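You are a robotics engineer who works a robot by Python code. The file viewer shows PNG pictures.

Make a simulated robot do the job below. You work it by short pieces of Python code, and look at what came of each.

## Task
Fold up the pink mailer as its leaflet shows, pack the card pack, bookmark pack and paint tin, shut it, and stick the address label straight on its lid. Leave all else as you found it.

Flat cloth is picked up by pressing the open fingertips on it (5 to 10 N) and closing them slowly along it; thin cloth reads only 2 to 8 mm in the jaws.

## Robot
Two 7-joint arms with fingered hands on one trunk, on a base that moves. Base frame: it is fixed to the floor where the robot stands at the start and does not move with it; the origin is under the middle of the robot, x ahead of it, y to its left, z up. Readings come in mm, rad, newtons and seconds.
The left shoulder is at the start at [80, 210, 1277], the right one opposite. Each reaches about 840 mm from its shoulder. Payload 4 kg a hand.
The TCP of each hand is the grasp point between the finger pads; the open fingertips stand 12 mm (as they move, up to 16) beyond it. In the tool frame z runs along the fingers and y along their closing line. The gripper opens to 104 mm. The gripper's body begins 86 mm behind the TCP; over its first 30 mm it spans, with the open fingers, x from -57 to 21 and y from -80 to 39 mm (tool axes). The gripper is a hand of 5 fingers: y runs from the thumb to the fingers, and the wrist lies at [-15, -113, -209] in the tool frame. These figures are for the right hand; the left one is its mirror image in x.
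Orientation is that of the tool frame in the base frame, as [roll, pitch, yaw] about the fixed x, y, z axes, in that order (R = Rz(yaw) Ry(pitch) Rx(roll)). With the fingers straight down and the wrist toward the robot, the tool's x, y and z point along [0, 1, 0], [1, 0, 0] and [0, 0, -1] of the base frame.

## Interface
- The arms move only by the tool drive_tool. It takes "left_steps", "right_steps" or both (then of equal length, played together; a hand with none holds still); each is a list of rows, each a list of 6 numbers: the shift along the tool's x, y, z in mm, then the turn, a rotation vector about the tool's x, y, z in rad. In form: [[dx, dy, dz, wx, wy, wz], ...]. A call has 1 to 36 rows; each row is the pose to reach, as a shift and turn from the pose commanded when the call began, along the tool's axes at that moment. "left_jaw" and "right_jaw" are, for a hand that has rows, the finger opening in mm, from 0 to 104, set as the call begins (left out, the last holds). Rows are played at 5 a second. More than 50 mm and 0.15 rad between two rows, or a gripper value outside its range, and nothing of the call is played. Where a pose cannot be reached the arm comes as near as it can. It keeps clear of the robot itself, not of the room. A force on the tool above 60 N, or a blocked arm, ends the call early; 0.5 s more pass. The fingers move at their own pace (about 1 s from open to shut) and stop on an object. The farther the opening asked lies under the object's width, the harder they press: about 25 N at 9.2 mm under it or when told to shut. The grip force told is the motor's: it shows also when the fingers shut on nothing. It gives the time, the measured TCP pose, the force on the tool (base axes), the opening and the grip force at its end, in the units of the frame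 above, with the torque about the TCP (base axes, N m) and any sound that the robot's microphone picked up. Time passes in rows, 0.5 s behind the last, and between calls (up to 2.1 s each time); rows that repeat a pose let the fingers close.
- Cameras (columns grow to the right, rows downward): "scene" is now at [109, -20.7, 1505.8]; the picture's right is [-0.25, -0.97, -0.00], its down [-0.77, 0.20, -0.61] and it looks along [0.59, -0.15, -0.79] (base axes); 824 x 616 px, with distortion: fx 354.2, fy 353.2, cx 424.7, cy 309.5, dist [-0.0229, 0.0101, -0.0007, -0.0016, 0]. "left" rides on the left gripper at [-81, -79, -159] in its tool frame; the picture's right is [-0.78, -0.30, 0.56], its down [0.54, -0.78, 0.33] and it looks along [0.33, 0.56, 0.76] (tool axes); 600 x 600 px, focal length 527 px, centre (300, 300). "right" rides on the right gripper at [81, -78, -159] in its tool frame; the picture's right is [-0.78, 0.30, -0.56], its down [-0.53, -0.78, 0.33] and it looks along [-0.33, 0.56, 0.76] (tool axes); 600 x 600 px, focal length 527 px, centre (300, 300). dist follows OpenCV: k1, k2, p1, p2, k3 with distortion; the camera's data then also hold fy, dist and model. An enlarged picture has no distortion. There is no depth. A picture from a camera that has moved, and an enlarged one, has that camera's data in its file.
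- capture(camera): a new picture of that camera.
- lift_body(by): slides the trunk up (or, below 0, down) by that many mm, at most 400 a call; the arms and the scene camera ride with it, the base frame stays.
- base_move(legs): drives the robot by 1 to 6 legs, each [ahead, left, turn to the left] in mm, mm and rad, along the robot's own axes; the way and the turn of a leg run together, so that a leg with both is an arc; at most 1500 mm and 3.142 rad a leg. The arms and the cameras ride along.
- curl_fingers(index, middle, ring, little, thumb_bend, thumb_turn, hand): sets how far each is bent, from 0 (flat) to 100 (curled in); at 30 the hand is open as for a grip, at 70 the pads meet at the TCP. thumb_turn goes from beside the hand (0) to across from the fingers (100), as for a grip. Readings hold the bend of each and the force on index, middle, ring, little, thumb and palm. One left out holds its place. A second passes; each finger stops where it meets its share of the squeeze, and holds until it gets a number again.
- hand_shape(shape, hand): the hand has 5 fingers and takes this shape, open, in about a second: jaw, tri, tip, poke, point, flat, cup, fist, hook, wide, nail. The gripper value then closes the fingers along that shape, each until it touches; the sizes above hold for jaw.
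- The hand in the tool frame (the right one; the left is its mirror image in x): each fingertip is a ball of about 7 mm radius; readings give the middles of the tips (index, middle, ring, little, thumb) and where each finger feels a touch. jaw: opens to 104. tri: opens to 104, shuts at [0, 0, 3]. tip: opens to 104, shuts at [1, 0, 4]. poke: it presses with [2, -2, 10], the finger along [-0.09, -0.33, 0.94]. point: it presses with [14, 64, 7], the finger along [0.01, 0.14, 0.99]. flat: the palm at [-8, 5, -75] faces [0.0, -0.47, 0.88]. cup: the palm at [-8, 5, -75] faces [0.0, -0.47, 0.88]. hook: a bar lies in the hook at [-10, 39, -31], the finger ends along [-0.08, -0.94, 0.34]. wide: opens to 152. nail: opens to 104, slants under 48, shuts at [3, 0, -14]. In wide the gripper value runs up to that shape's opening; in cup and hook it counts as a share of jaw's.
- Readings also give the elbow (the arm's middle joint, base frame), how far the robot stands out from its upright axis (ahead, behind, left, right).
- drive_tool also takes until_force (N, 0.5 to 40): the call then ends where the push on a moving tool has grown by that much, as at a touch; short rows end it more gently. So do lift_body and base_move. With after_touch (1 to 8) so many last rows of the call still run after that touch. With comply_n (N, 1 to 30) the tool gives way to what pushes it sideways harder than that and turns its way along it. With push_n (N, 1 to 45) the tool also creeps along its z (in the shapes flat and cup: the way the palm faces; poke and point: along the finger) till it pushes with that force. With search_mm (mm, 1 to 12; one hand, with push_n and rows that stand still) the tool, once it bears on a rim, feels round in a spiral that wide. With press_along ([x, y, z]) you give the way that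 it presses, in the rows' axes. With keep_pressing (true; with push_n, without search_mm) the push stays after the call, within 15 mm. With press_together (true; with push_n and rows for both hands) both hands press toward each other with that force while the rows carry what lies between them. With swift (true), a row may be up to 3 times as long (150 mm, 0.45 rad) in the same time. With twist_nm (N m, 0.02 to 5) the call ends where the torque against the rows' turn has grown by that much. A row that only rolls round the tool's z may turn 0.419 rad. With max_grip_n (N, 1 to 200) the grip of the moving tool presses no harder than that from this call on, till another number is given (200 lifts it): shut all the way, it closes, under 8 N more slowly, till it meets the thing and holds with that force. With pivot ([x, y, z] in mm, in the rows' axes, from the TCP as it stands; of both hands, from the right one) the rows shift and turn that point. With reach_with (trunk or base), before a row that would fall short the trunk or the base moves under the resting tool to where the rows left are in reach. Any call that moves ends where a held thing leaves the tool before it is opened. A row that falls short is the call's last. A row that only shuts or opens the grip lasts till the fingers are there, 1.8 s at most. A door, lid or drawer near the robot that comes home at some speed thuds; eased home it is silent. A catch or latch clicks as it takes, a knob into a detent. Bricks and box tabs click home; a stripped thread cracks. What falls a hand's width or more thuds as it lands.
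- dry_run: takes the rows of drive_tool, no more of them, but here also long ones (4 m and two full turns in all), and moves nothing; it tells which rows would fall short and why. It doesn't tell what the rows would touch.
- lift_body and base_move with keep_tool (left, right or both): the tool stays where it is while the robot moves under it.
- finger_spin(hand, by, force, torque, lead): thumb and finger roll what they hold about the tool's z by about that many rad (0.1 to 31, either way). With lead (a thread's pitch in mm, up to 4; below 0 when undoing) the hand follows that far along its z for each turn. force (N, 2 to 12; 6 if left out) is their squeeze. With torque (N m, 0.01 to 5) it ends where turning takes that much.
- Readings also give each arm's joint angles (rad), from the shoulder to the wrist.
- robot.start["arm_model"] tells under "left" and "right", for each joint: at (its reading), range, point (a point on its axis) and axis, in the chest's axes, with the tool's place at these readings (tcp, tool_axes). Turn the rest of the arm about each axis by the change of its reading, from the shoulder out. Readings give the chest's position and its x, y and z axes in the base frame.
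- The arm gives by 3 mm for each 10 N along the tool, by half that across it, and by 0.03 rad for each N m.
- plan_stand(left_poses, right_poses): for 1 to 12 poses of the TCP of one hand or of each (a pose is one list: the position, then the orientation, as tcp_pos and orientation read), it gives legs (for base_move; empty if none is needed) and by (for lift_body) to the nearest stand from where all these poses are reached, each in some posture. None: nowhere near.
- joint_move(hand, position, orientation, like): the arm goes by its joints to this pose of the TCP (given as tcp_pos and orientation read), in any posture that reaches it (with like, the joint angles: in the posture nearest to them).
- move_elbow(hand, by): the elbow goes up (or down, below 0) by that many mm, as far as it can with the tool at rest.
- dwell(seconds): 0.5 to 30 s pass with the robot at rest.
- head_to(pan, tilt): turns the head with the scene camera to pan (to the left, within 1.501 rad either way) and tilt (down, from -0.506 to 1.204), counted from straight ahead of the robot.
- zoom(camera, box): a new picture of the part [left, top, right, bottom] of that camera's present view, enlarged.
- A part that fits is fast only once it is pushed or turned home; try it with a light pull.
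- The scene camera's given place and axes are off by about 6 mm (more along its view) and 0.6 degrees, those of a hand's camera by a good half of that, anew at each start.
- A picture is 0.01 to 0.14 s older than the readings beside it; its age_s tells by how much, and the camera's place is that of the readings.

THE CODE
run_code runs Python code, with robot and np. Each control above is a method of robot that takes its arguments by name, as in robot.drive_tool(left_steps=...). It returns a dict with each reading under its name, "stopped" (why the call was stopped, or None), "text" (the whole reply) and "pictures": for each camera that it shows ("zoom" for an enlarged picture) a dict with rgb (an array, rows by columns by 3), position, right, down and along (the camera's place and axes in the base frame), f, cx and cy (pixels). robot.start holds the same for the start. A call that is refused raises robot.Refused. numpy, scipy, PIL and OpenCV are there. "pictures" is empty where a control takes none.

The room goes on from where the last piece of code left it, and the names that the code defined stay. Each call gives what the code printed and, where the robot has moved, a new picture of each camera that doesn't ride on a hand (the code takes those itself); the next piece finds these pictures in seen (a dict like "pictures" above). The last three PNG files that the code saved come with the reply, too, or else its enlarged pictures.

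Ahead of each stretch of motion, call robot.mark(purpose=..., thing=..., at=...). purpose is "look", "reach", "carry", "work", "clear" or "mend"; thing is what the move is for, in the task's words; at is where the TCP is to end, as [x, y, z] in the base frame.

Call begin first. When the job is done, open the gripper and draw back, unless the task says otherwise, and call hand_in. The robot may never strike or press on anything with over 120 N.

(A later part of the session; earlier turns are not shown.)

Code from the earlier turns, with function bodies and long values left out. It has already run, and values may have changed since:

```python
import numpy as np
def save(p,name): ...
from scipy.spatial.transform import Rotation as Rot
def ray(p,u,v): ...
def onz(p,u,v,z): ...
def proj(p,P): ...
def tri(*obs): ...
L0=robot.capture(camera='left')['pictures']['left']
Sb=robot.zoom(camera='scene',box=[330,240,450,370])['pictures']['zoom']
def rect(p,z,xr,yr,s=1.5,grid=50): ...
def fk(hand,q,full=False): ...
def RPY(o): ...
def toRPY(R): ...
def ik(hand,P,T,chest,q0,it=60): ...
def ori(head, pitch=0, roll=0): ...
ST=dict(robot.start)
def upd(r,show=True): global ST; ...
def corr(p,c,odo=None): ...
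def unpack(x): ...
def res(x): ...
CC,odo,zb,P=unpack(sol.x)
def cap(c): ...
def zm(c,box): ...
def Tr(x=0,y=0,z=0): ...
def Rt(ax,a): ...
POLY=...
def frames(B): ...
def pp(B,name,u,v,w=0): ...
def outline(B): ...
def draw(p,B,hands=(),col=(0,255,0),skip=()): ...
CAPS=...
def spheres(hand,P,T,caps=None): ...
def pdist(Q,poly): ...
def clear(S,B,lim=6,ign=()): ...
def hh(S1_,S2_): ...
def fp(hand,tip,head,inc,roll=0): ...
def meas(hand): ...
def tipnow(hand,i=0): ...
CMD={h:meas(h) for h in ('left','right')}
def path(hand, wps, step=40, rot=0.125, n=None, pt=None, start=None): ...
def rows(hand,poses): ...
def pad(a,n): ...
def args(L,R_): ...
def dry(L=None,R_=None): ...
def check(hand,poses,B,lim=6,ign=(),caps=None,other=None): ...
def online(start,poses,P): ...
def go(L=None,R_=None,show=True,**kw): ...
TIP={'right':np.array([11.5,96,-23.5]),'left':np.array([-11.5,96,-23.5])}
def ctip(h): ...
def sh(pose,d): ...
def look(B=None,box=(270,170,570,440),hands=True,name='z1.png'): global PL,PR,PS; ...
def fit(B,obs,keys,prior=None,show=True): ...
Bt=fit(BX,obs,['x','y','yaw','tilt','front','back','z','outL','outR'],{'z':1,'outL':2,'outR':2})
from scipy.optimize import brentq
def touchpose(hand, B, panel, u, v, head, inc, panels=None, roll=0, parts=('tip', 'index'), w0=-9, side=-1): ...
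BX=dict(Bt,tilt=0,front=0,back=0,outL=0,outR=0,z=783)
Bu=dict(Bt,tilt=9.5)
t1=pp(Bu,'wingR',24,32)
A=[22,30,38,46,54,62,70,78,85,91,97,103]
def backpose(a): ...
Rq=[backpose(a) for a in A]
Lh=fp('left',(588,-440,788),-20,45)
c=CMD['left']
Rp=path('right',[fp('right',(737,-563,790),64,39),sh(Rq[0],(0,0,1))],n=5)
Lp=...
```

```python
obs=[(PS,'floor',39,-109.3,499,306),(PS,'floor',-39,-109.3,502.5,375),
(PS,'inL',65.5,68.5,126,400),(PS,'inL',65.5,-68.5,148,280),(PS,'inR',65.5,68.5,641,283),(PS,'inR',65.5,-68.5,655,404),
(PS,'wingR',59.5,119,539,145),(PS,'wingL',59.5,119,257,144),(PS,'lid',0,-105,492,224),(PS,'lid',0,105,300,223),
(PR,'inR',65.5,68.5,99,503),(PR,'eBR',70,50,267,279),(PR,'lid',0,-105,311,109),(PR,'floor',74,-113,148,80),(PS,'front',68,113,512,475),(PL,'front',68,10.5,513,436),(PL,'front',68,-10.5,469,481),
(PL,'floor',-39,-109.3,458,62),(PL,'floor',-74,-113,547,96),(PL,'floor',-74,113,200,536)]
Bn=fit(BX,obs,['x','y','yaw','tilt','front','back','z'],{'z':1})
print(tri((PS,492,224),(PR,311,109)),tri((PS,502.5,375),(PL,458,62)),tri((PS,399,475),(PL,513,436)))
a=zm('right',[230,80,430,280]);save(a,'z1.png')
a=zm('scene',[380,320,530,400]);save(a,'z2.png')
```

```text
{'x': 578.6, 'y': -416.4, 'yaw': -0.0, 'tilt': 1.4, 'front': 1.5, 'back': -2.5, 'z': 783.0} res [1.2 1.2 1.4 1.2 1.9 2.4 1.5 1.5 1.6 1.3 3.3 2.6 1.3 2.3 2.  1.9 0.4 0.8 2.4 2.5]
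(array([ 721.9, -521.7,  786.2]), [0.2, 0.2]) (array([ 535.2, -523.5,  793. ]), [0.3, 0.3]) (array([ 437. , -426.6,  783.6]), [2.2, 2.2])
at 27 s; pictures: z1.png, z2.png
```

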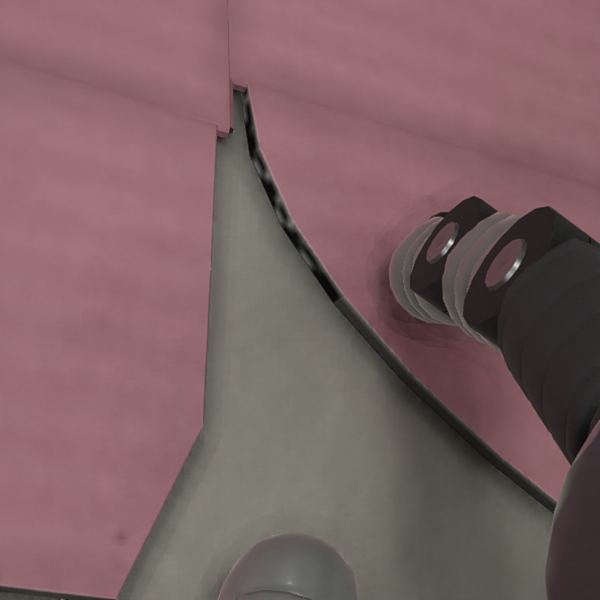

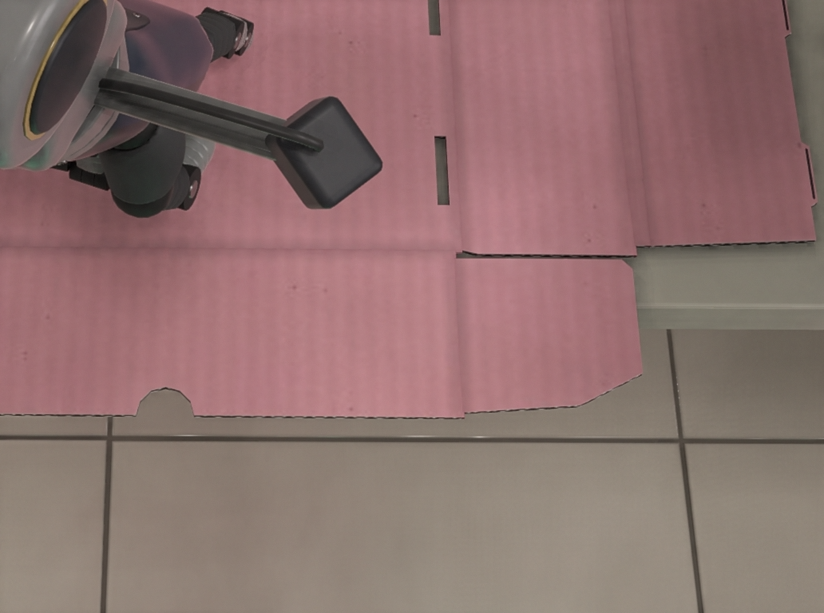

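```python
BX=dict(Bn,tilt=0,front=0,back=0,z=783,x=578.3)
CAPS['jaw']=[('tip',(6,59,3),(6,63,-12),7),('tip',(-11,59,4),(-11,64,-12),7),('tip',(-28,60,0),(-28,64,-15),7),('tip',(-43,57,-19),(-43,58,-30),7),
 ('fing',(6,63,-14),(6,56,-40),9),('fing',(-11,64,-14),(-11,57,-40),9),('fing',(-28,64,-17),(-28,55,-43),9),('fing',(-44,58,-32),(-45,46,-52),9),
 ('fing',(6,56,-40),(8,18,-67),9),('fing',(-11,57,-40),(-10,20,-66),9),('fing',(-28,55,-43),(-28,18,-68),9),('fing',(-45,46,-52),(-46,12,-74),9),
 ('ttip',(0,-60,2),(1,-66,-15),8),('thumb',(1,-68,-20),(5,-62,-55),11),('thumb',(5,-60,-58),(10,-42,-95),15)]
def jp(hand,pt,where,head,pitch=0,roll=0):
    T=ori(head,pitch,roll); pt=np.array(pt,float)*([-1,1,1] if hand=='left' else 1); return np.array(where,float)-T@pt,T
TH=(0,-59.5,2); FM=(-11,59,4)
q0=pp(BX,'wingR',58,13)
robot.mark(purpose='mend',thing='pink mailer back wall',at=list(jp('left',TH,(453,-440,800),-15,-19)[0]))
Lp=path('left',[jp('left',TH,(448,-425,845),-17,0),jp('left',TH,(453,-440,815),-15,-19)],pt=(0,-59.5,2))
Rp=path('right',[fp('right',(741,-556,800),63,39),fp('right',(q0[0]+2,q0[1]+6,799),66,40),fp('right',(q0[0],q0[1],790),66,40)],n=len(Lp))
check('left',Lp,BX,10);check('right',Rp,BX,6)
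r=go(Lp,Rp,False)
r=upd(robot.hand_shape(shape='jaw',hand='left'),False)
Lp=path('left',[jp('left',TH,(453,-440,790),-15,-19),jp('left',TH,(453,-440,778),-15,-19)],step=6,pt=(0,-59.5,2))
r=go(Lp); print(tipnow('left',4),tipnow('left',1))
look(None)
```

```text
left 6 rows; near: {} 
right 6 rows; near: {('tip', 'table'): (2.0, 5)} 
t 31.0 stopped: None
left [504.2, -454.5, 799.0] [2.816, 0.003, 1.304] F [-0.3, 0.5, 4.5] gap 95.2 ff [0.1, 0.0, 0.0, 0.1, 4.6, 0.0]
right [703.7, -674.8, 787.1] [-2.933, 0.002, 2.717] F [-0.1, -0.5, -0.5] gap 50.5 ff [0.0, 0.0, 0.0, 0.1, 0.1, 0.0]
  > left_touch: [-, -, -, -, [1.7, -61.2, 6.8]]
  > left joints allow a turn about the tool's z of: [0.175, -2.443]
  left tip [ 557.8 -474.9  816.1] err 2.5 q [-0.48, -0.13, -0.26, 1.57, -0.73, -0.64, 0.88]
[ 450.8 -440.3  779.3] [ 561.5 -458.8  814.1]
at 32 s; pictures: scene, z1.png, z2.png
```

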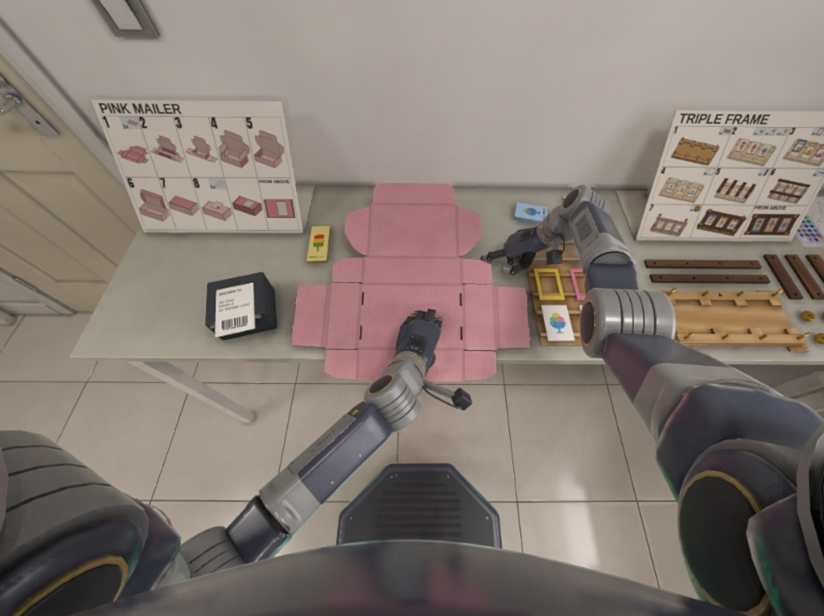

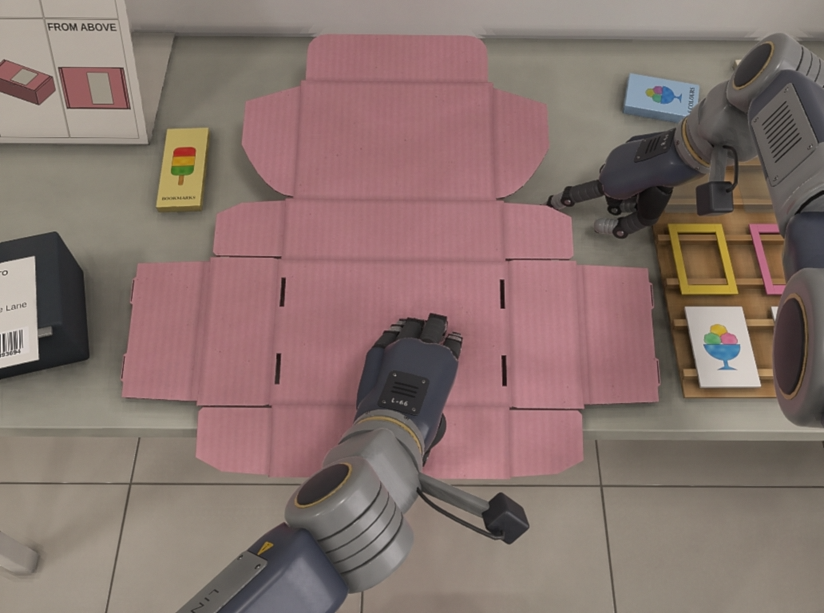

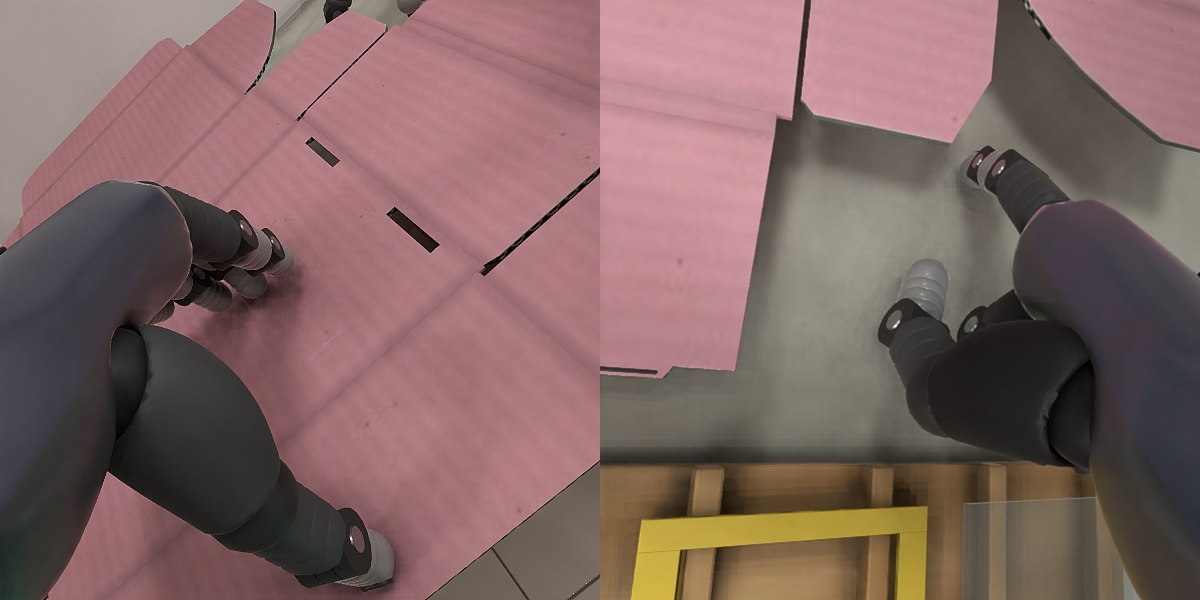

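```python
obs=[(PS,'floor',39,109.3,283,292),(PS,'floor',-39,109.3,278,368),(PS,'floor',39,-109.3,502,294),(PS,'floor',-39,-109.3,504,370),
(PS,'inL',65.5,68.5,122,396),(PS,'inL',65.5,-68.5,137,263),(PS,'inR',65.5,68.5,648,268),(PS,'inR',65.5,-68.5,659,401),
(PS,'wingR',59.5,119,547,104),(PS,'wingL',59.5,119,245,102),(PS,'lid',0,-105,496,199),(PS,'lid',0,105,293,197),
(PR,'inR',65.5,68.5,136,370),(PR,'eBR',70,50,351,142),(PR,'wingR',59.5,64,563,140),(PS,'front',68,113,511,479),
(PL,'floor',-39,-109.3,413,229),(PL,'floor',39,-109.3,322,152),(PL,'floor',-74,-113,483,273),(PL,'lid',0,-105,246,93)]
Bt=fit(BX,obs,['x','y','yaw','tilt','front','back','z'],{'z':1.5})
print(pp(Bt,'wingR',42,35),pp(Bt,'lid',0,-105),pp(Bt,'eBR',70,50))
for out,s in ((10,14),(0,14),(-5,16),(5,20)):
  t1=pp(Bt,'wingR',out,s)
  check('right',[fp('right',(t1[0],t1[1],790),66,38)],Bt,8)
```

```text
{'x': 578.7, 'y': -415.5, 'yaw': -0.2, 'tilt': 14.4, 'front': 3.7, 'back': -4.3, 'z': 783.2} res [0.8 0.9 0.4 0.8 1.8 0.6 1.  1.5 0.7 1.7 1.4 1.6 1.  1.2 1.9 0.3 0.2 1.2 1.7 0.3]
[ 748.2 -562.6  843.8] [ 713.9 -521.   837.7] [ 695.9 -598.4  834.5]
right 1 rows; near: {('index', 'eBR'): (-6.0, 0), ('palm', 'eBR'): (5.2, 0), ('tip', 'table'): (2.0, 0)} 
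right 1 rows; near: {('index', 'eBR'): (-7.1, 0), ('thumb', 'eBR'): (2.1, 0), ('palm', 'eBR'): (3.3, 0), ('tip', 'table'): (2.0, 0)} 
right 1 rows; near: {('index', 'eBR'): (-7.3, 0), ('thumb', 'eBR'): (-1.8, 0), ('palm', 'eBR'): (2.8, 0), ('tip', 'table'): (2.0, 0)} 
right 1 rows; near: {('index', 'eBR'): (-2.9, 0), ('thumb', 'eBR'): (7.0, 0), ('palm', 'eBR'): (6.0, 0), ('tip', 'table'): (2.0, 0)}
at 32 s; pictures: none, as the robot has not moved
```

```python
t1=pp(Bt,'wingR',6,27); print(t1)
Rp=path('right',[fp('right',(737,-555,790),68,39),fp('right',(t1[0],t1[1],792),70,38),fp('right',(t1[0],t1[1],801),70,38)],step=15)
check('right',Rp,Bt,10); dry(None,Rp)
BX=dict(Bt,tilt=0,front=0,back=0,z=783)
for a in (26,30,34,38): check('right',Rp[-1:],dict(BX,back=a),10)
```

```text
[ 740.5 -526.5  842.5]
right 5 rows; near: {('tip', 'table'): (2.0, 0), ('index', 'eBR'): (7.1, 3), ('thumb', 'eBR'): (6.4, 4), ('index', 'wingR'): (4.0, 4)} 
every row is in reach
right fingertips at the last pose, as now bent (base frame): [[740.0, -527.0, 803.0], [728.0, -625.0, 852.0], [741.0, -632.0, 859.0], [753.0, -635.0, 863.0], [713.0, -585.0, 816.0]]
right 1 rows; near: {('index', 'lid'): (8.2, 0), ('thumb', 'eBR'): (1.3, 0), ('tip', 'wingR'): (7.0, 0), ('index', 'wingR'): (-7.2, 0)} 
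right 1 rows; near: {('thumb', 'eBR'): (0.8, 0), ('index', 'wingR'): (-7.5, 0)} 
right 1 rows; near: {('thumb', 'eBR'): (1.2, 0), ('index', 'wingR'): (-3.4, 0)} 
right 1 rows; near: {('thumb', 'eBR'): (2.1, 0), ('index', 'wingR'): (0.7, 0), ('palm', 'wingR'): (8.6, 0)}
at 34 s; pictures: scene
```

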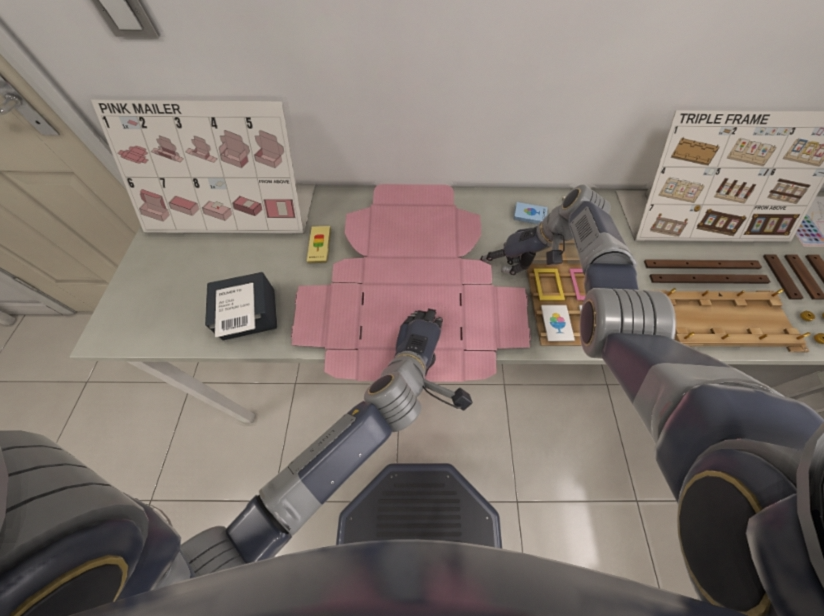

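```python
robot.mark(purpose='work',thing='pink mailer back wall',at=list(Rp[-1][0]))
c=CMD['left']
Lp=[c]*5+path('left',[jp('left',TH,(453,-440,788),-15,-6),jp('left',TH,(453,-440,798),-15,2)],pt=(0,-59.5,2),rot=0.07)
r=go(Lp,Rp); print(tipnow('left',4),tipnow('left',1))
look(None)
```

```text
t 37.9 stopped: None
left [510.3, -455.7, 796.8] [-3.106, -0.003, 1.314] F [-1.4, 0.5, 1.1] gap 96.8 ff [0.1, 1.3, 0.0, 0.0, 0.0, 0.1]
right [718.1, -624.7, 793.5] [-2.965, 0.003, 2.789] F [-0.8, -0.2, 0.7] gap 51.1 ff [0.0, 0.0, 0.0, 0.0, 0.0, 0.1]
  > left_touch: [-, [8.4, 60.9, 12.3], -, -, -]
  > left joints allow a turn about the tool's z of: [3.142, -2.618]
  > right joints allow a turn about the tool's z of: [2.269, 0.0]
  left tip [ 566.3 -476.2  792.6] err 1.2 q [-0.46, 0.1, -0.23, 1.52, -0.26, -1.07, 0.5]
  right tip [ 741.7 -526.7  801.2] err 1.9 q [0.12, 1.06, -0.12, 0.14, 0.62, -1.12, -1.53]
[ 453.8 -441.   796.6] [ 569.3 -459.9  791.1]
at 39 s; pictures: scene, z1.png, z2.png
```

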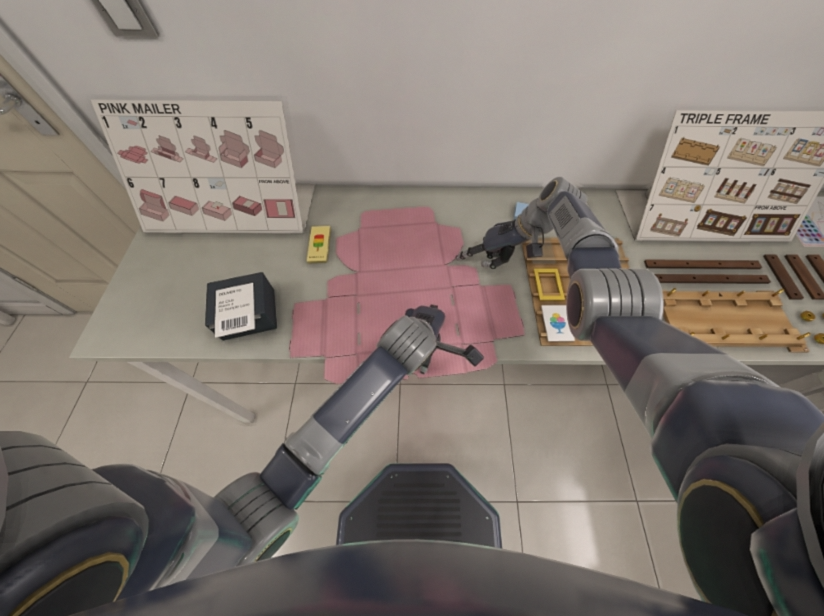

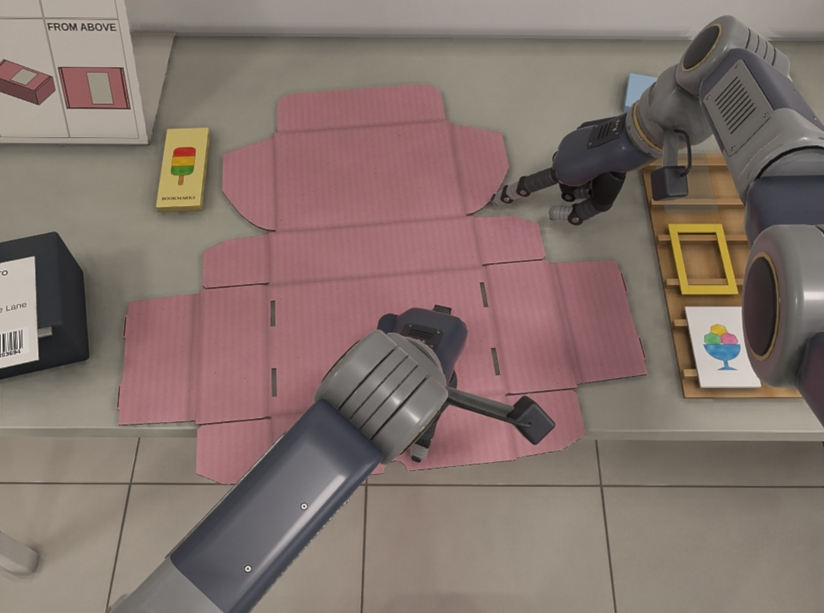

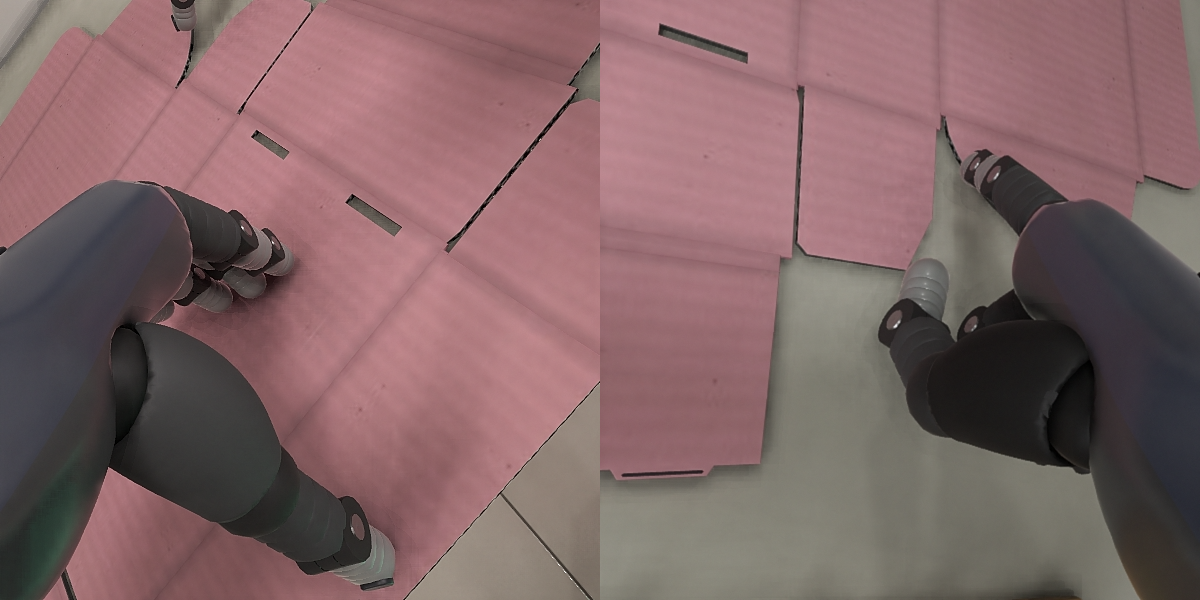

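```python
obs=[(PS,'floor',39,109.3,273,313),(PS,'floor',-39,109.3,274,382),(PS,'floor',39,-109.3,484,294),(PS,'floor',-39,-109.3,495,361),
(PS,'inL',65.5,68.5,118,423),(PS,'inL',65.5,-68.5,128,301),(PS,'inR',65.5,68.5,613,259),(PS,'inR',65.5,-68.5,647,374),
(PS,'wingR',59.5,119,502,134),(PS,'wingL',59.5,119,223,154),(PS,'lid',0,-105,466,214),(PS,'lid',0,105,275,231),
(PR,'inR',65.5,68.5,162,464),(PR,'floor',39,-109.3,103,44),(PR,'lid',0,-105,344,116),(PS,'front',68,113,517,458),
(PL,'floor',-39,-109.3,374,215),(PL,'floor',39,-109.3,270,144),(PL,'floor',-74,-113,447,250),(PL,'lid',0,-105,177,88)]
BX=fit(dict(BX,yaw=5),obs,['x','y','yaw','z'],{'z':1.5})
BX['z']=783
pin=pp(BX,'back',26,-55); print(pin)
Rp=path('right',[fp('right',(725,-515,822),70,48),fp('right',pin+[0,0,30],68,62),fp('right',pin+[0,0,12],68,62)],step=25)
def swing(B,a):
    # floor lifted by a about the back crease, back wall flat on the table
    F=frames(B); M=F['floor'][0]@Tr(74)@Rt('y',a)@Tr(-74); return M
hd=-25
def thumbpose(a,w=-9,u=52):
    M=swing(BX,a); return jp('left',TH,(M@[-74-u,-35,w,1])[:3],hd,np.interp(a,[0,50],[-48,-30]))
e=thumbpose(0,-22,90)
Lp=path('left',[jp('left',TH,(440,-435,815),-18,-12),jp('left',TH,(405,-432,800),-22,-35),e,thumbpose(0,-20)],pt=(0,-59.5,2),step=30)
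check('left',Lp,BX,6,caps=CAPS['jaw'],other=Rp); check('right',Rp,BX,6); dry(Lp,Rp)
Lq=[thumbpose(a,w) for a,w in ((0,-14),(5,-13),(11,-12),(17,-10),(23,-9),(29,-9),(35,-9),(41,-9),(46,-9))]
dry(Lq); print([hh(spheres('left',*l,CAPS['jaw']),spheres('right',*Rp[-1])) for l in Lq[-2:]])
```

```text
{'x': 582.5, 'y': -404.9, 'yaw': 6.3, 'z': 783.3} res [0.5 0.5 0.8 0.2 1.2 1.  2.5 0.2 2.5 1.1 2.2 0.8 1.8 2.  2.2 1.6 2.2 0.8 4.  0.5]
[ 687.9 -448.7  783. ]
left 9 rows; near: {('ttip', 'front'): (3.9, 8), ('thumb', 'front'): (-2.4, 8)} ('other hand', (102, 'tip', 'thumb', 8))
right 6 rows; near: {('tip', 'back'): (5.0, 5)} 
every row is in reach
left fingertips at the last pose, as now bent (base frame): [[530.0, -494.0, 849.0], [539.0, -479.0, 849.0], [543.0, -463.0, 852.0], [535.0, -442.0, 862.0], [461.0, -454.0, 762.0]]
right fingertips at the last pose, as now bent (base frame): [[688.0, -448.0, 795.0], [683.0, -520.0, 880.0], [697.0, -525.0, 887.0], [709.0, -527.0, 890.0], [663.0, -496.0, 834.0]]
every row is in reach
left fingertips at the last pose, as now bent (base frame): [[604.0, -497.0, 980.0], [612.0, -482.0, 980.0], [617.0, -467.0, 983.0], [613.0, -447.0, 998.0], [515.0, -449.0, 919.0]]
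[(-13, 'fing', 'cam'), (-26, 'fing', 'cam')]
at 41 s; pictures: scene
```

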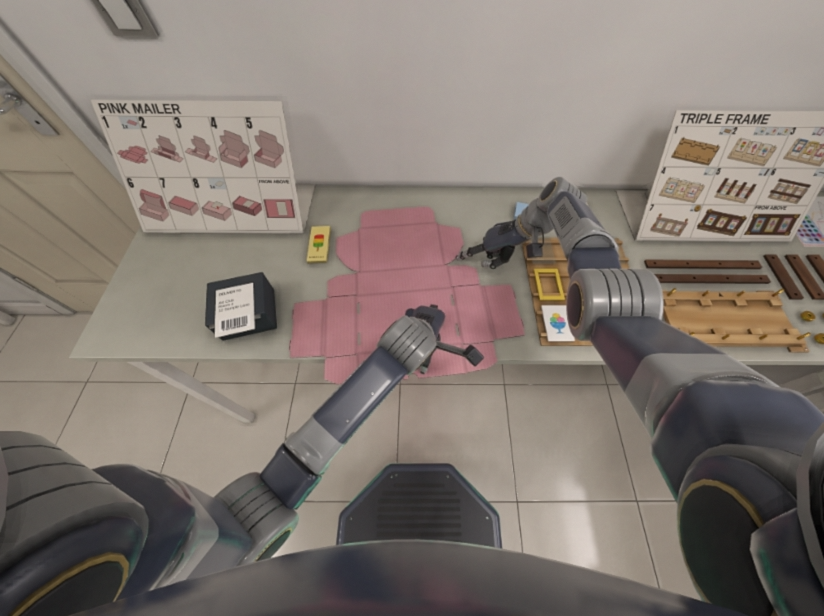

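```python
pin=pp(BX,'back',21,-72); print(pin)
Rp=path('right',[fp('right',(722,-515,822),72,46),fp('right',pin+[0,0,30],74,57),fp('right',pin+[0,0,12],74,57)],step=25)
hd=-2
def thumbpose(a,w=-9,u=56):
    M=swing(BX,a); return jp('left',TH,(M@[-74-u,22,w,1])[:3],hd,np.interp(a,[0,50],[-52,-30]))
e=thumbpose(0,-22,90)
Lp=path('left',[jp('left',TH,(440,-425,815),-12,-12),jp('left',TH,(403,-410,800),-6,-36),e,thumbpose(0,-20)],pt=(0,-59.5,2),step=30)
check('left',Lp,BX,6,caps=CAPS['jaw'],other=Rp); check('right',Rp,BX,6); dry(Lp,Rp)
AW=((0,-14),(5,-13),(11,-12),(17,-10),(23,-9),(29,-9),(35,-9),(41,-9),(46,-9))
Lq=[thumbpose(a,w) for a,w in AW]
dry(Lq); print([hh(spheres('left',*l,CAPS['jaw']),spheres('right',*Rp[-1])) for l in Lq[-2:]])
```

```text
[ 684.8 -466.1  783. ]
left 9 rows; near: {('thumb', 'front'): (4.4, 8)} ('other hand', (145, 'tip', 'thumb', 2))
right 5 rows; near: {('tip', 'back'): (5.0, 4)} 
every row is in reach
left fingertips at the last pose, as now bent (base frame): [[524.0, -407.0, 854.0], [525.0, -390.0, 854.0], [523.0, -374.0, 857.0], [507.0, -357.0, 866.0], [451.0, -398.0, 762.0]]
right fingertips at the last pose, as now bent (base frame): [[685.0, -466.0, 796.0], [685.0, -544.0, 874.0], [700.0, -548.0, 881.0], [712.0, -550.0, 885.0], [664.0, -519.0, 829.0]]
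every row is in reach
left fingertips at the last pose, as now bent (base frame): [[607.0, -402.0, 984.0], [608.0, -385.0, 983.0], [607.0, -369.0, 987.0], [595.0, -353.0, 1001.0], [506.0, -392.0, 922.0]]
[(93, 'fing', 'cam'), (93, 'fing', 'cam')]
at 44 s; pictures: scene
```

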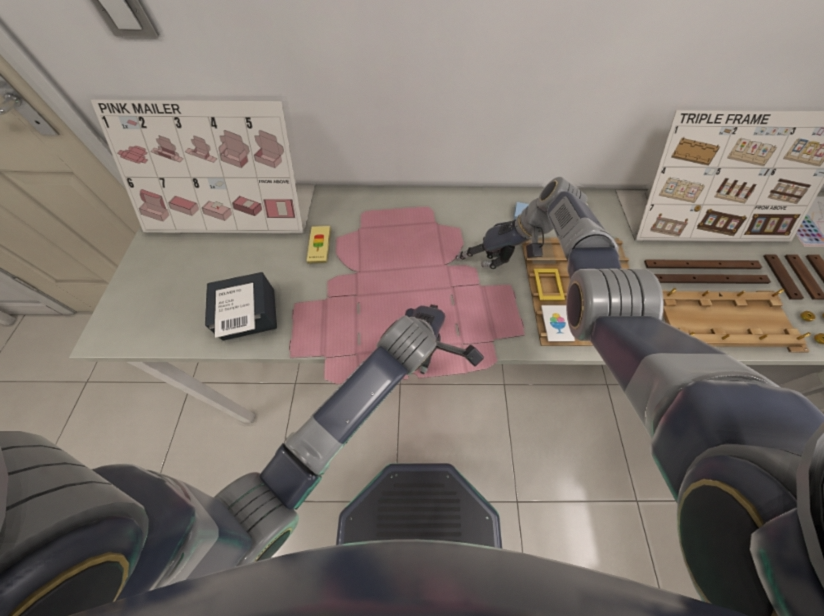

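```python
robot.mark(purpose='reach',thing='pink mailer back wall',at=list(Rp[-1][0]))
r=go(Lp,Rp,False)
r=go(None,path('right',[sh(CMD['right'],(0,0,-22))],step=4),until_force=14)
print(ST['right_fingertips'][0],ST['right_bend'],tipnow('left',4))
look(BX)
```

```text
t 48.8 stopped: stopped in row 6 (right hand): the force on the tool changed by as much as was asked; the commanded pose now lies on the row's line, as far along as the tool got
left [484.9, -399.4, 807.4] [2.236, 0.002, 1.537] F [0.1, 0.6, -0.6] gap 97.3 ff [0.0, 0.1, 0.1, 0.0, 0.1, 0.1]
right [672.5, -559.4, 811.9] [-2.668, -0.001, 2.864] F [-0.7, 0.1, 7.2] gap 49.9 ff [6.5, 0.1, 0.0, 0.0, 0.0, 0.0]
  > right_touch: [[11.7, 97.4, -19.1], -, -, -, -]
  > right joints allow a turn about the tool's z of: [2.094, -0.175]
  > stopped in row 6 (right hand): the force on the tool changed by as much as was asked; the commanded pose now lies on the row's line, as far along as the tool got
  right tip [ 688.3 -465.7  787.9] err 13.3 q [-0.05, 0.9, -0.3, 0.54, 0.39, -1.34, -1.12]
[10.5, 95.0, -21.7] [1.0, 100.0, 100.0, 100.0, 99.0, 87.0] [ 449.7 -397.9  757.9]
at 50 s; pictures: scene, z1.png, z2.png
```

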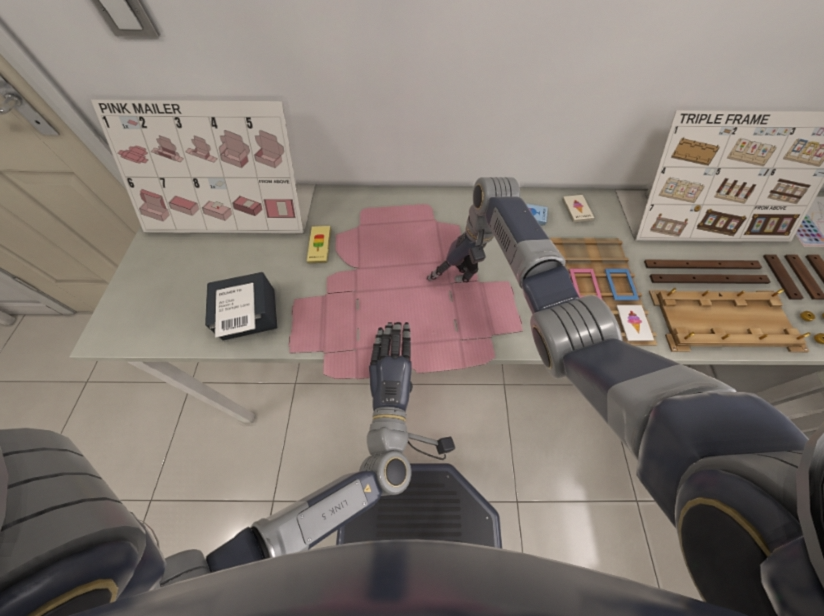

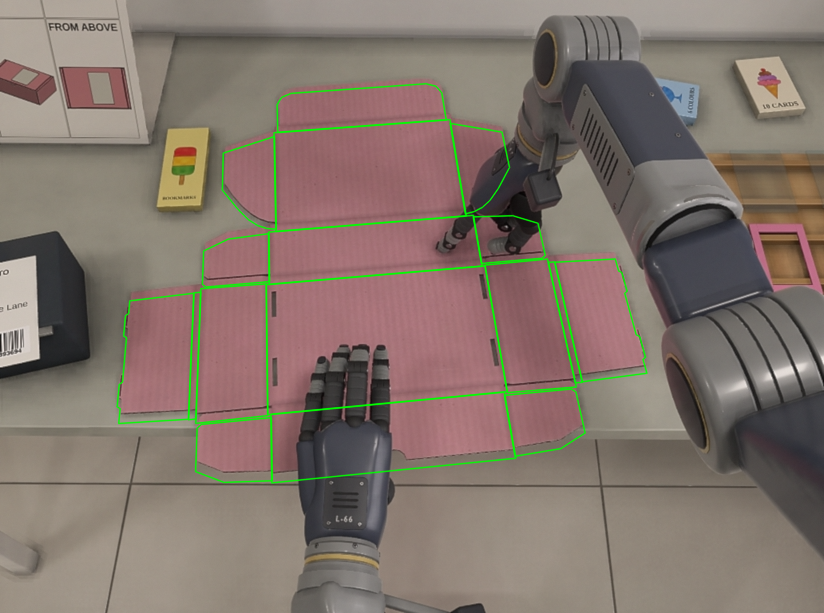

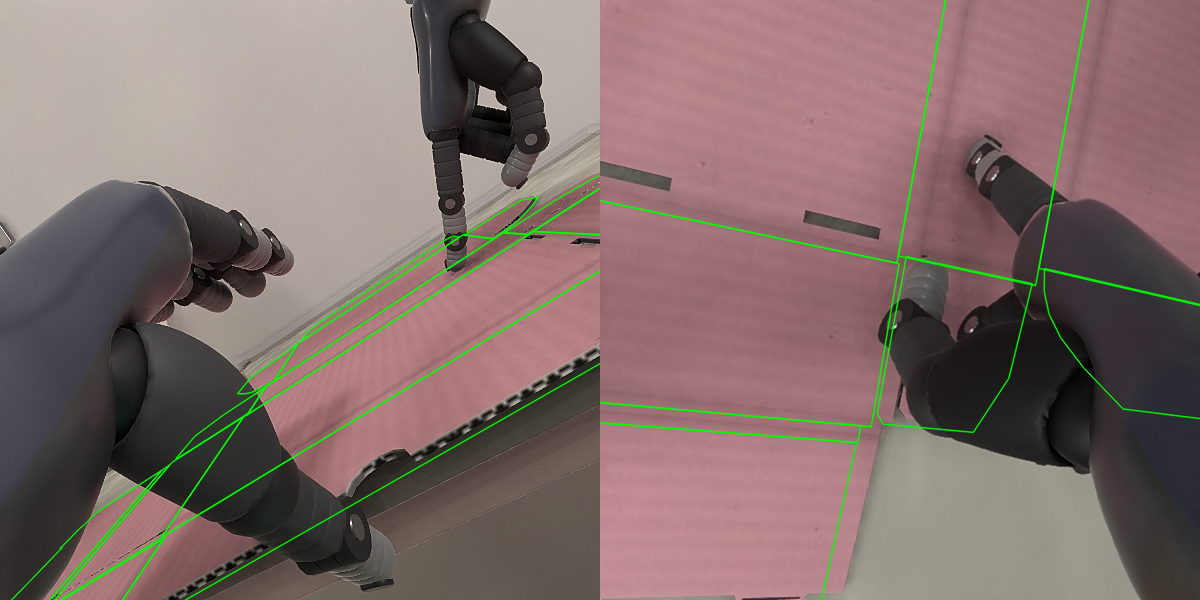

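```python
P0=np.array(robot.start['left_tcp_pos']);T0=RPY(robot.start['left_orientation'])
L0c=corr(L0,CC['left']);Sbc=corr(Sb,CC['scene'])
for n,a,b in (('tip',(366,560),(193,398)),('ip',(335,535),(187,345)),('mcp',(255,480),(168,245)),('meta',(190,405),(168,160))):
    X,e=tri((L0c,*a),(Sbc,*b)); o,d=ray(L0c,*a); o=T0.T@(o-P0); d=T0.T@d
    print(n,T0.T@(X-P0),e,'on x=0:',o+d*(0-o[0])/d[0],'x=-8',o+d*(-8-o[0])/d[0])
print(ST['left_fingertips'],proj(PL,tipnow('left',4)))
obs=[(PS,'floor',39,109.3,274,304),(PS,'floor',-39,109.3,275,372),(PS,'floor',39,-109.3,483,286),(PS,'floor',-39,-109.3,493,352),
(PS,'inL',65.5,68.5,120,413),(PS,'inR',65.5,-68.5,644,366),(PS,'front',68,113,514,448),(PR,'floor',39,-109.3,242,225),(PR,'inR',65.5,68.5,244,594)]
BX=fit(BX,obs,['x','y','yaw'])
F=frames(BX); print(np.linalg.inv(F['front'][0])@np.r_[tipnow('left',4),1],np.linalg.inv(F['back'][0])@np.r_[tipnow('right'),1])
save(zm('left',[250,420,450,600]),'z1.png')
```

```text
tip [ -1.7 -61.3  -0.3] [0.7, 0.7] on x=0: [  0.  -60.7   1.8] x=-8 [ -8.  -62.8 -14.3]
ip [ -3.9 -54.8 -18.5] [0.5, 0.5] on x=0: [  0.  -53.2 -12.2] x=-8 [ -8.  -56.1 -26.9]
mcp [ -5.4 -42.3 -51.2] [0.7, 0.7] on x=0: [  0.  -39.2 -44.5] x=-8 [ -8.  -43.5 -56. ]
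meta [-10.7 -30.1 -74.9] [1.6, 1.6] on x=0: [  0.  -21.3 -63.9] x=-8 [ -8.  -27.4 -73.4]
[[-5.6, 59.5, 2.1], [10.9, 58.3, 3.7], [27.2, 60.6, 0.7], [42.5, 57.4, -19.1], [0.4, -60.7, 2.8]] [371.1 570. ]
{'x': 592.5, 'y': -403.8, 'yaw': 6.1} res [1.  1.1 0.8 0.5 0.5 1.3 0.4 3.6 2.4]
[ 67.4 -21.1 -25.1   1. ] [ 14.6 -71.8   4.9   1. ]
at 52 s; pictures: z1.png
```

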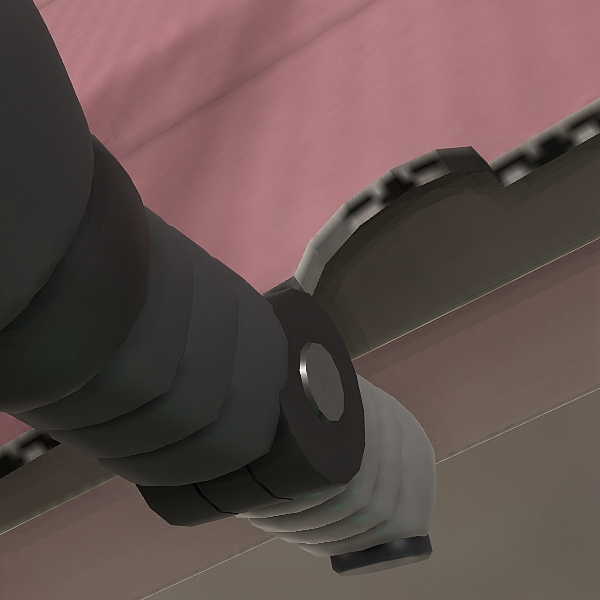

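```python
CAPS['jaw']=CAPS['jaw'][:-3]+[('ttip',(0,-60,2),(3,-54,-19),8),('thumb',(3,-54,-19),(5,-42,-51),10),('thumb',(5,-42,-51),(12,-27,-85),15)]
hd=-22
def pinchpose(a,B=None,u=58,y=34):
    M=swing(B or BX,a); T=M[:3,:3]@ori(hd-6,-68+a*0.15); return (M@[-74-u,y,-0.8,1])[:3],T
Lp=path('left',[(np.array([462,-385,792.]),ori(-12,-60)),pinchpose(0)],pt=(0,0,0))
dry(Lp)
Lq=[pinchpose(a) for a in (2,6,11,17,23,29,35,40,44,46)]
dry(Lq); print([hh(spheres('left',*l,CAPS['jaw']),spheres('right',*CMD['right'])) for l in Lq[-2:]])
```

```text
every row is in reach
left fingertips at the last pose, as now bent (base frame): [[478.0, -400.0, 833.0], [485.0, -384.0, 833.0], [488.0, -368.0, 835.0], [476.0, -346.0, 840.0], [438.0, -378.0, 723.0]]
every row is in reach
left fingertips at the last pose, as now bent (base frame): [[574.0, -392.0, 945.0], [578.0, -377.0, 938.0], [582.0, -361.0, 937.0], [578.0, -338.0, 947.0], [463.0, -371.0, 908.0]]
[(114, 'fing', 'cam'), (113, 'fing', 'cam')]
at 54 s; pictures: scene
```

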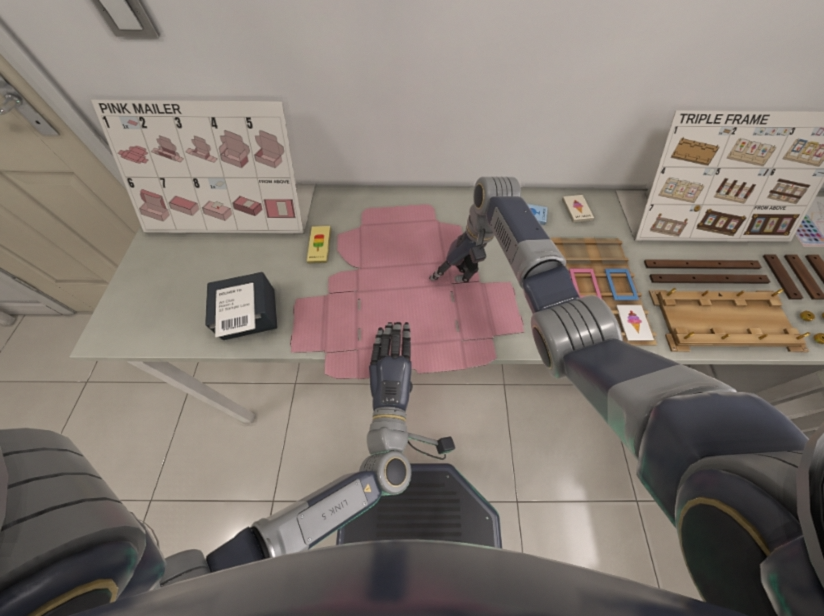

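```python
robot.mark(purpose='reach',thing='pink mailer front wall',at=list(pinchpose(0,u=55)[0]))
Lp=path('left',[(np.array([464,-385,792.]),ori(-12,-60)),pinchpose(0,u=55)],pt=(0,0,0))
c=CMD['right']; Rp=[sh(c,(0,0,-d)) for d in (1.5,3,4.5,6)]
r=go(Lp,Rp,left_jaw=70)
r=go([CMD['left']],None,left_jaw=0,max_grip_n=10)
print(ST['left_fingertips'],ST['right_fingertips'][0],ST['right_bend'])
look(BX)
```

```text
t 56.2 stopped: None
left [460.5, -384.3, 779.2] [1.955, 0.005, 1.192] F [-0.2, -0.3, -0.4] gap 70.3 ff [0.0, 0.1, 0.0, 0.1, 0.0, 0.0]
right [674.1, -556.3, 806.8] [-2.676, 0.002, 2.866] F [-1.1, 3.1, 11.7] gap 52.8 ff [11.1, 0.0, 0.0, 0.1, 0.1, 0.0]
  > right_touch: [[12.6, 99.8, -24.4], -, -, -, -]
  > left joints allow a turn about the tool's z of: [1.92, -0.349]
  > right joints allow a turn about the tool's z of: [2.094, -0.175]
  left tip [ 476.5 -396.8  816.4] err 3.0 q [-0.99, -0.23, 0.14, 0.82, -2.65, -1.29, 2.9]
  right tip [ 689.3 -457.1  786.9] err 6.5 q [-0.06, 0.9, -0.3, 0.52, 0.4, -1.32, -1.12]
t 59.9 stopped: None
left [458.9, -385.0, 778.5] [1.955, 0.004, 1.195] F [0.5, -0.3, 1.6] gap 6.8 ff [3.9, 2.8, 1.4, 0.0, 6.3, 0.0]
right [674.2, -556.8, 806.9] [-2.676, 0.002, 2.866] F [-0.4, 3.3, 11.5] gap 53.4 ff [11.0, 0.1, 0.1, 0.1, 0.0, 0.0]
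  > left_mean force: [0.44, 0.2, 0.9]
  > left_touch: [[-6.0, 6.8, 4.4], [10.4, 7.2, 6.1], [28.3, 5.1, 1.9], -, [-0.3, 1.0, -0.8]]
  > right_mean force: [-0.53, 3.41, 11.17]
  > right_touch: [[12.3, 101.4, -24.2], -, -, -, -]
  > left joints allow a turn about the tool's z of: [1.92, -0.349]
  left tip [ 464.8 -393.3  787.1] err 4.3 q [-0.99, -0.23, 0.14, 0.82, -2.65, -1.29, 2.9]
[[-5.6, 11.1, 4.7], [11.1, 12.1, 3.5], [28.3, 10.7, -0.6], [42.7, 43.0, -12.9], [0.3, -3.6, 1.9]] [12.3, 98.7, -26.4] [0.0, 100.0, 100.0, 100.0, 99.0, 87.0]
at 60 s; pictures: scene, z1.png, z2.png
```

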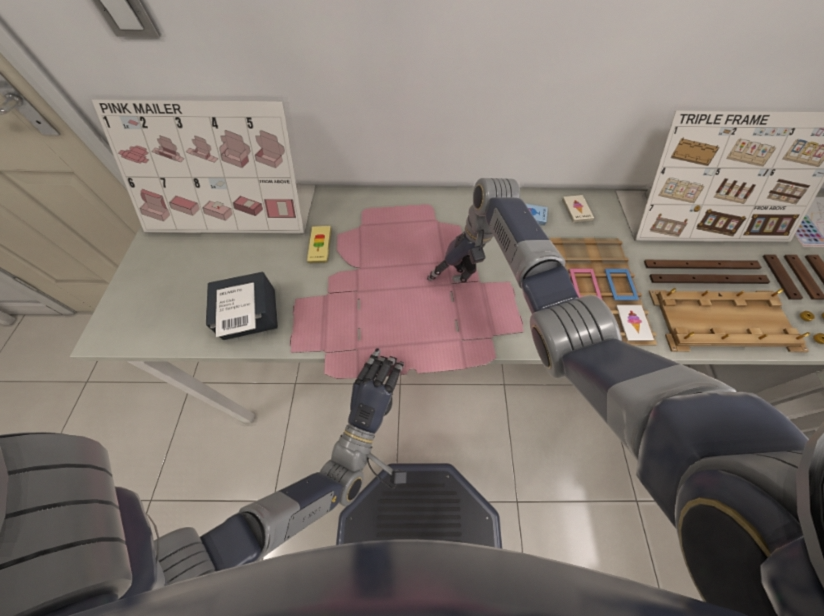

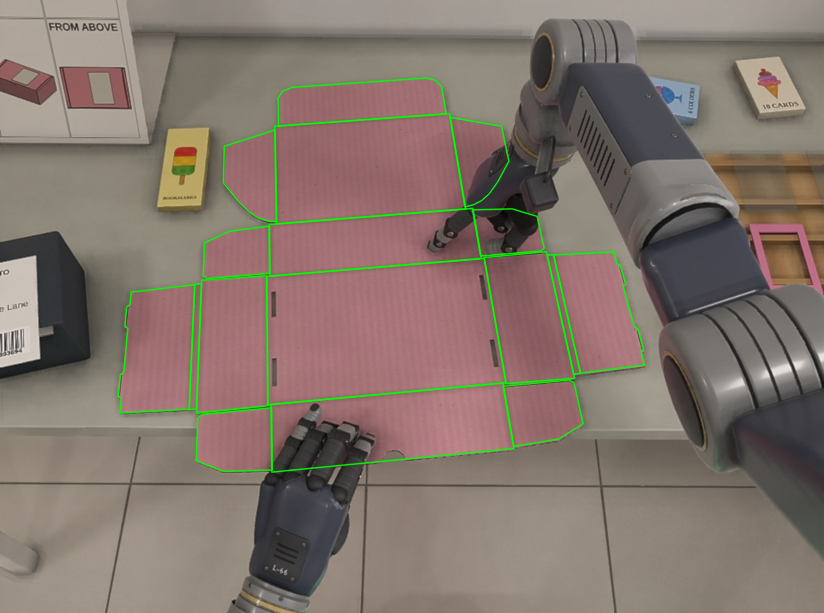

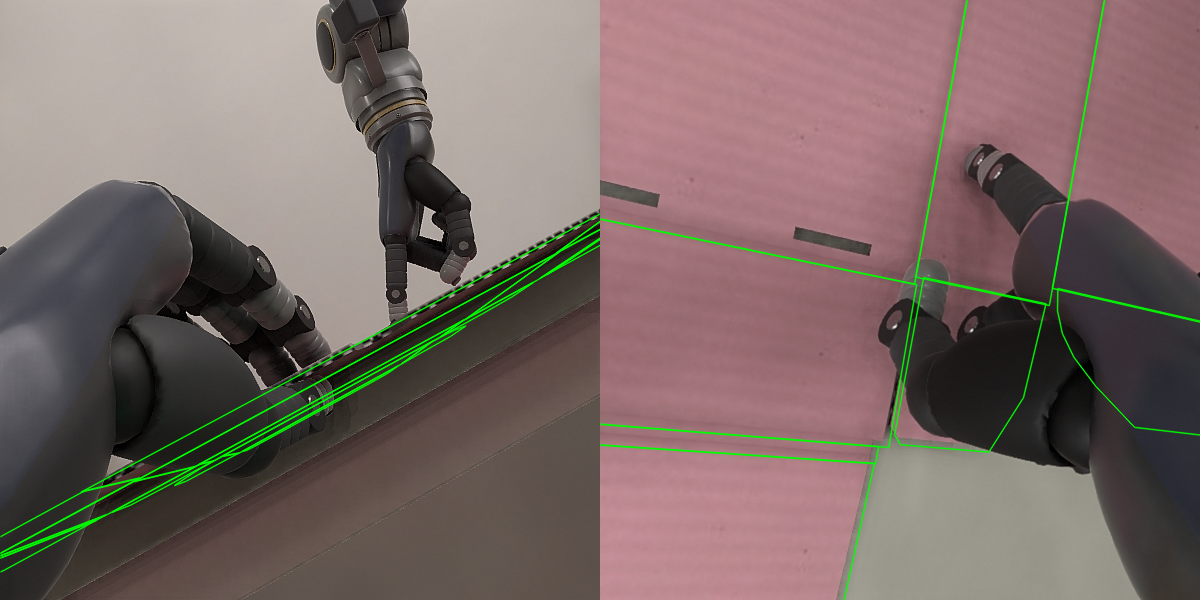

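```python
def about(pose,O,ax,a):
    R_=Rot.from_rotvec(np.array(ax)/np.linalg.norm(ax)*np.radians(a)).as_matrix(); return (O+R_@(pose[0]-O),R_@pose[1])
F=frames(BX); O=F['back'][0][:3,3]; ax=F['floor'][0][:3,1]
cL0=CMD['left']
Lq=[about(cL0,O,ax,a) for a in (1.5,4,8,12,17,22,27,32,37,41,44,45)]
robot.mark(purpose='work',thing='pink mailer back crease',at=list(Lq[-1][0]))
r=go(Lq); print(r['left_torque'],r['right_torque'])
look(None)
```

```text
t 63.3 stopped: None
left [517.7, -376.6, 924.7] [2.676, 0.337, 1.318] F [-2.4, 0.9, 0.7] gap 6.8 ff [3.8, 1.1, 0.3, 0.0, 6.9, 0.0]
right [676.3, -558.6, 808.5] [-2.676, 0.014, 2.841] F [7.5, 0.0, 10.3] gap 52.3 ff [10.8, 0.0, 0.0, 0.0, 0.0, 0.1]
  > left_touch: [[-5.6, 4.9, 5.0], [11.2, 5.2, 5.7], -, -, [0.3, 0.7, -1.7]]
  > right_touch: [[13.5, 101.7, -24.2], -, -, -, -]
  > left joints allow a turn about the tool's z of: [0.698, -4.712]
  left tip [ 526.6 -383.8  928.6] err 2.1 q [-1.37, -0.52, 0.71, 1.99, -0.25, -0.54, 1.02]
[-0.01, -0.06, 0.03] [1.1, -0.37, -0.69]
at 63 s; pictures: scene, z1.png, z2.png
```

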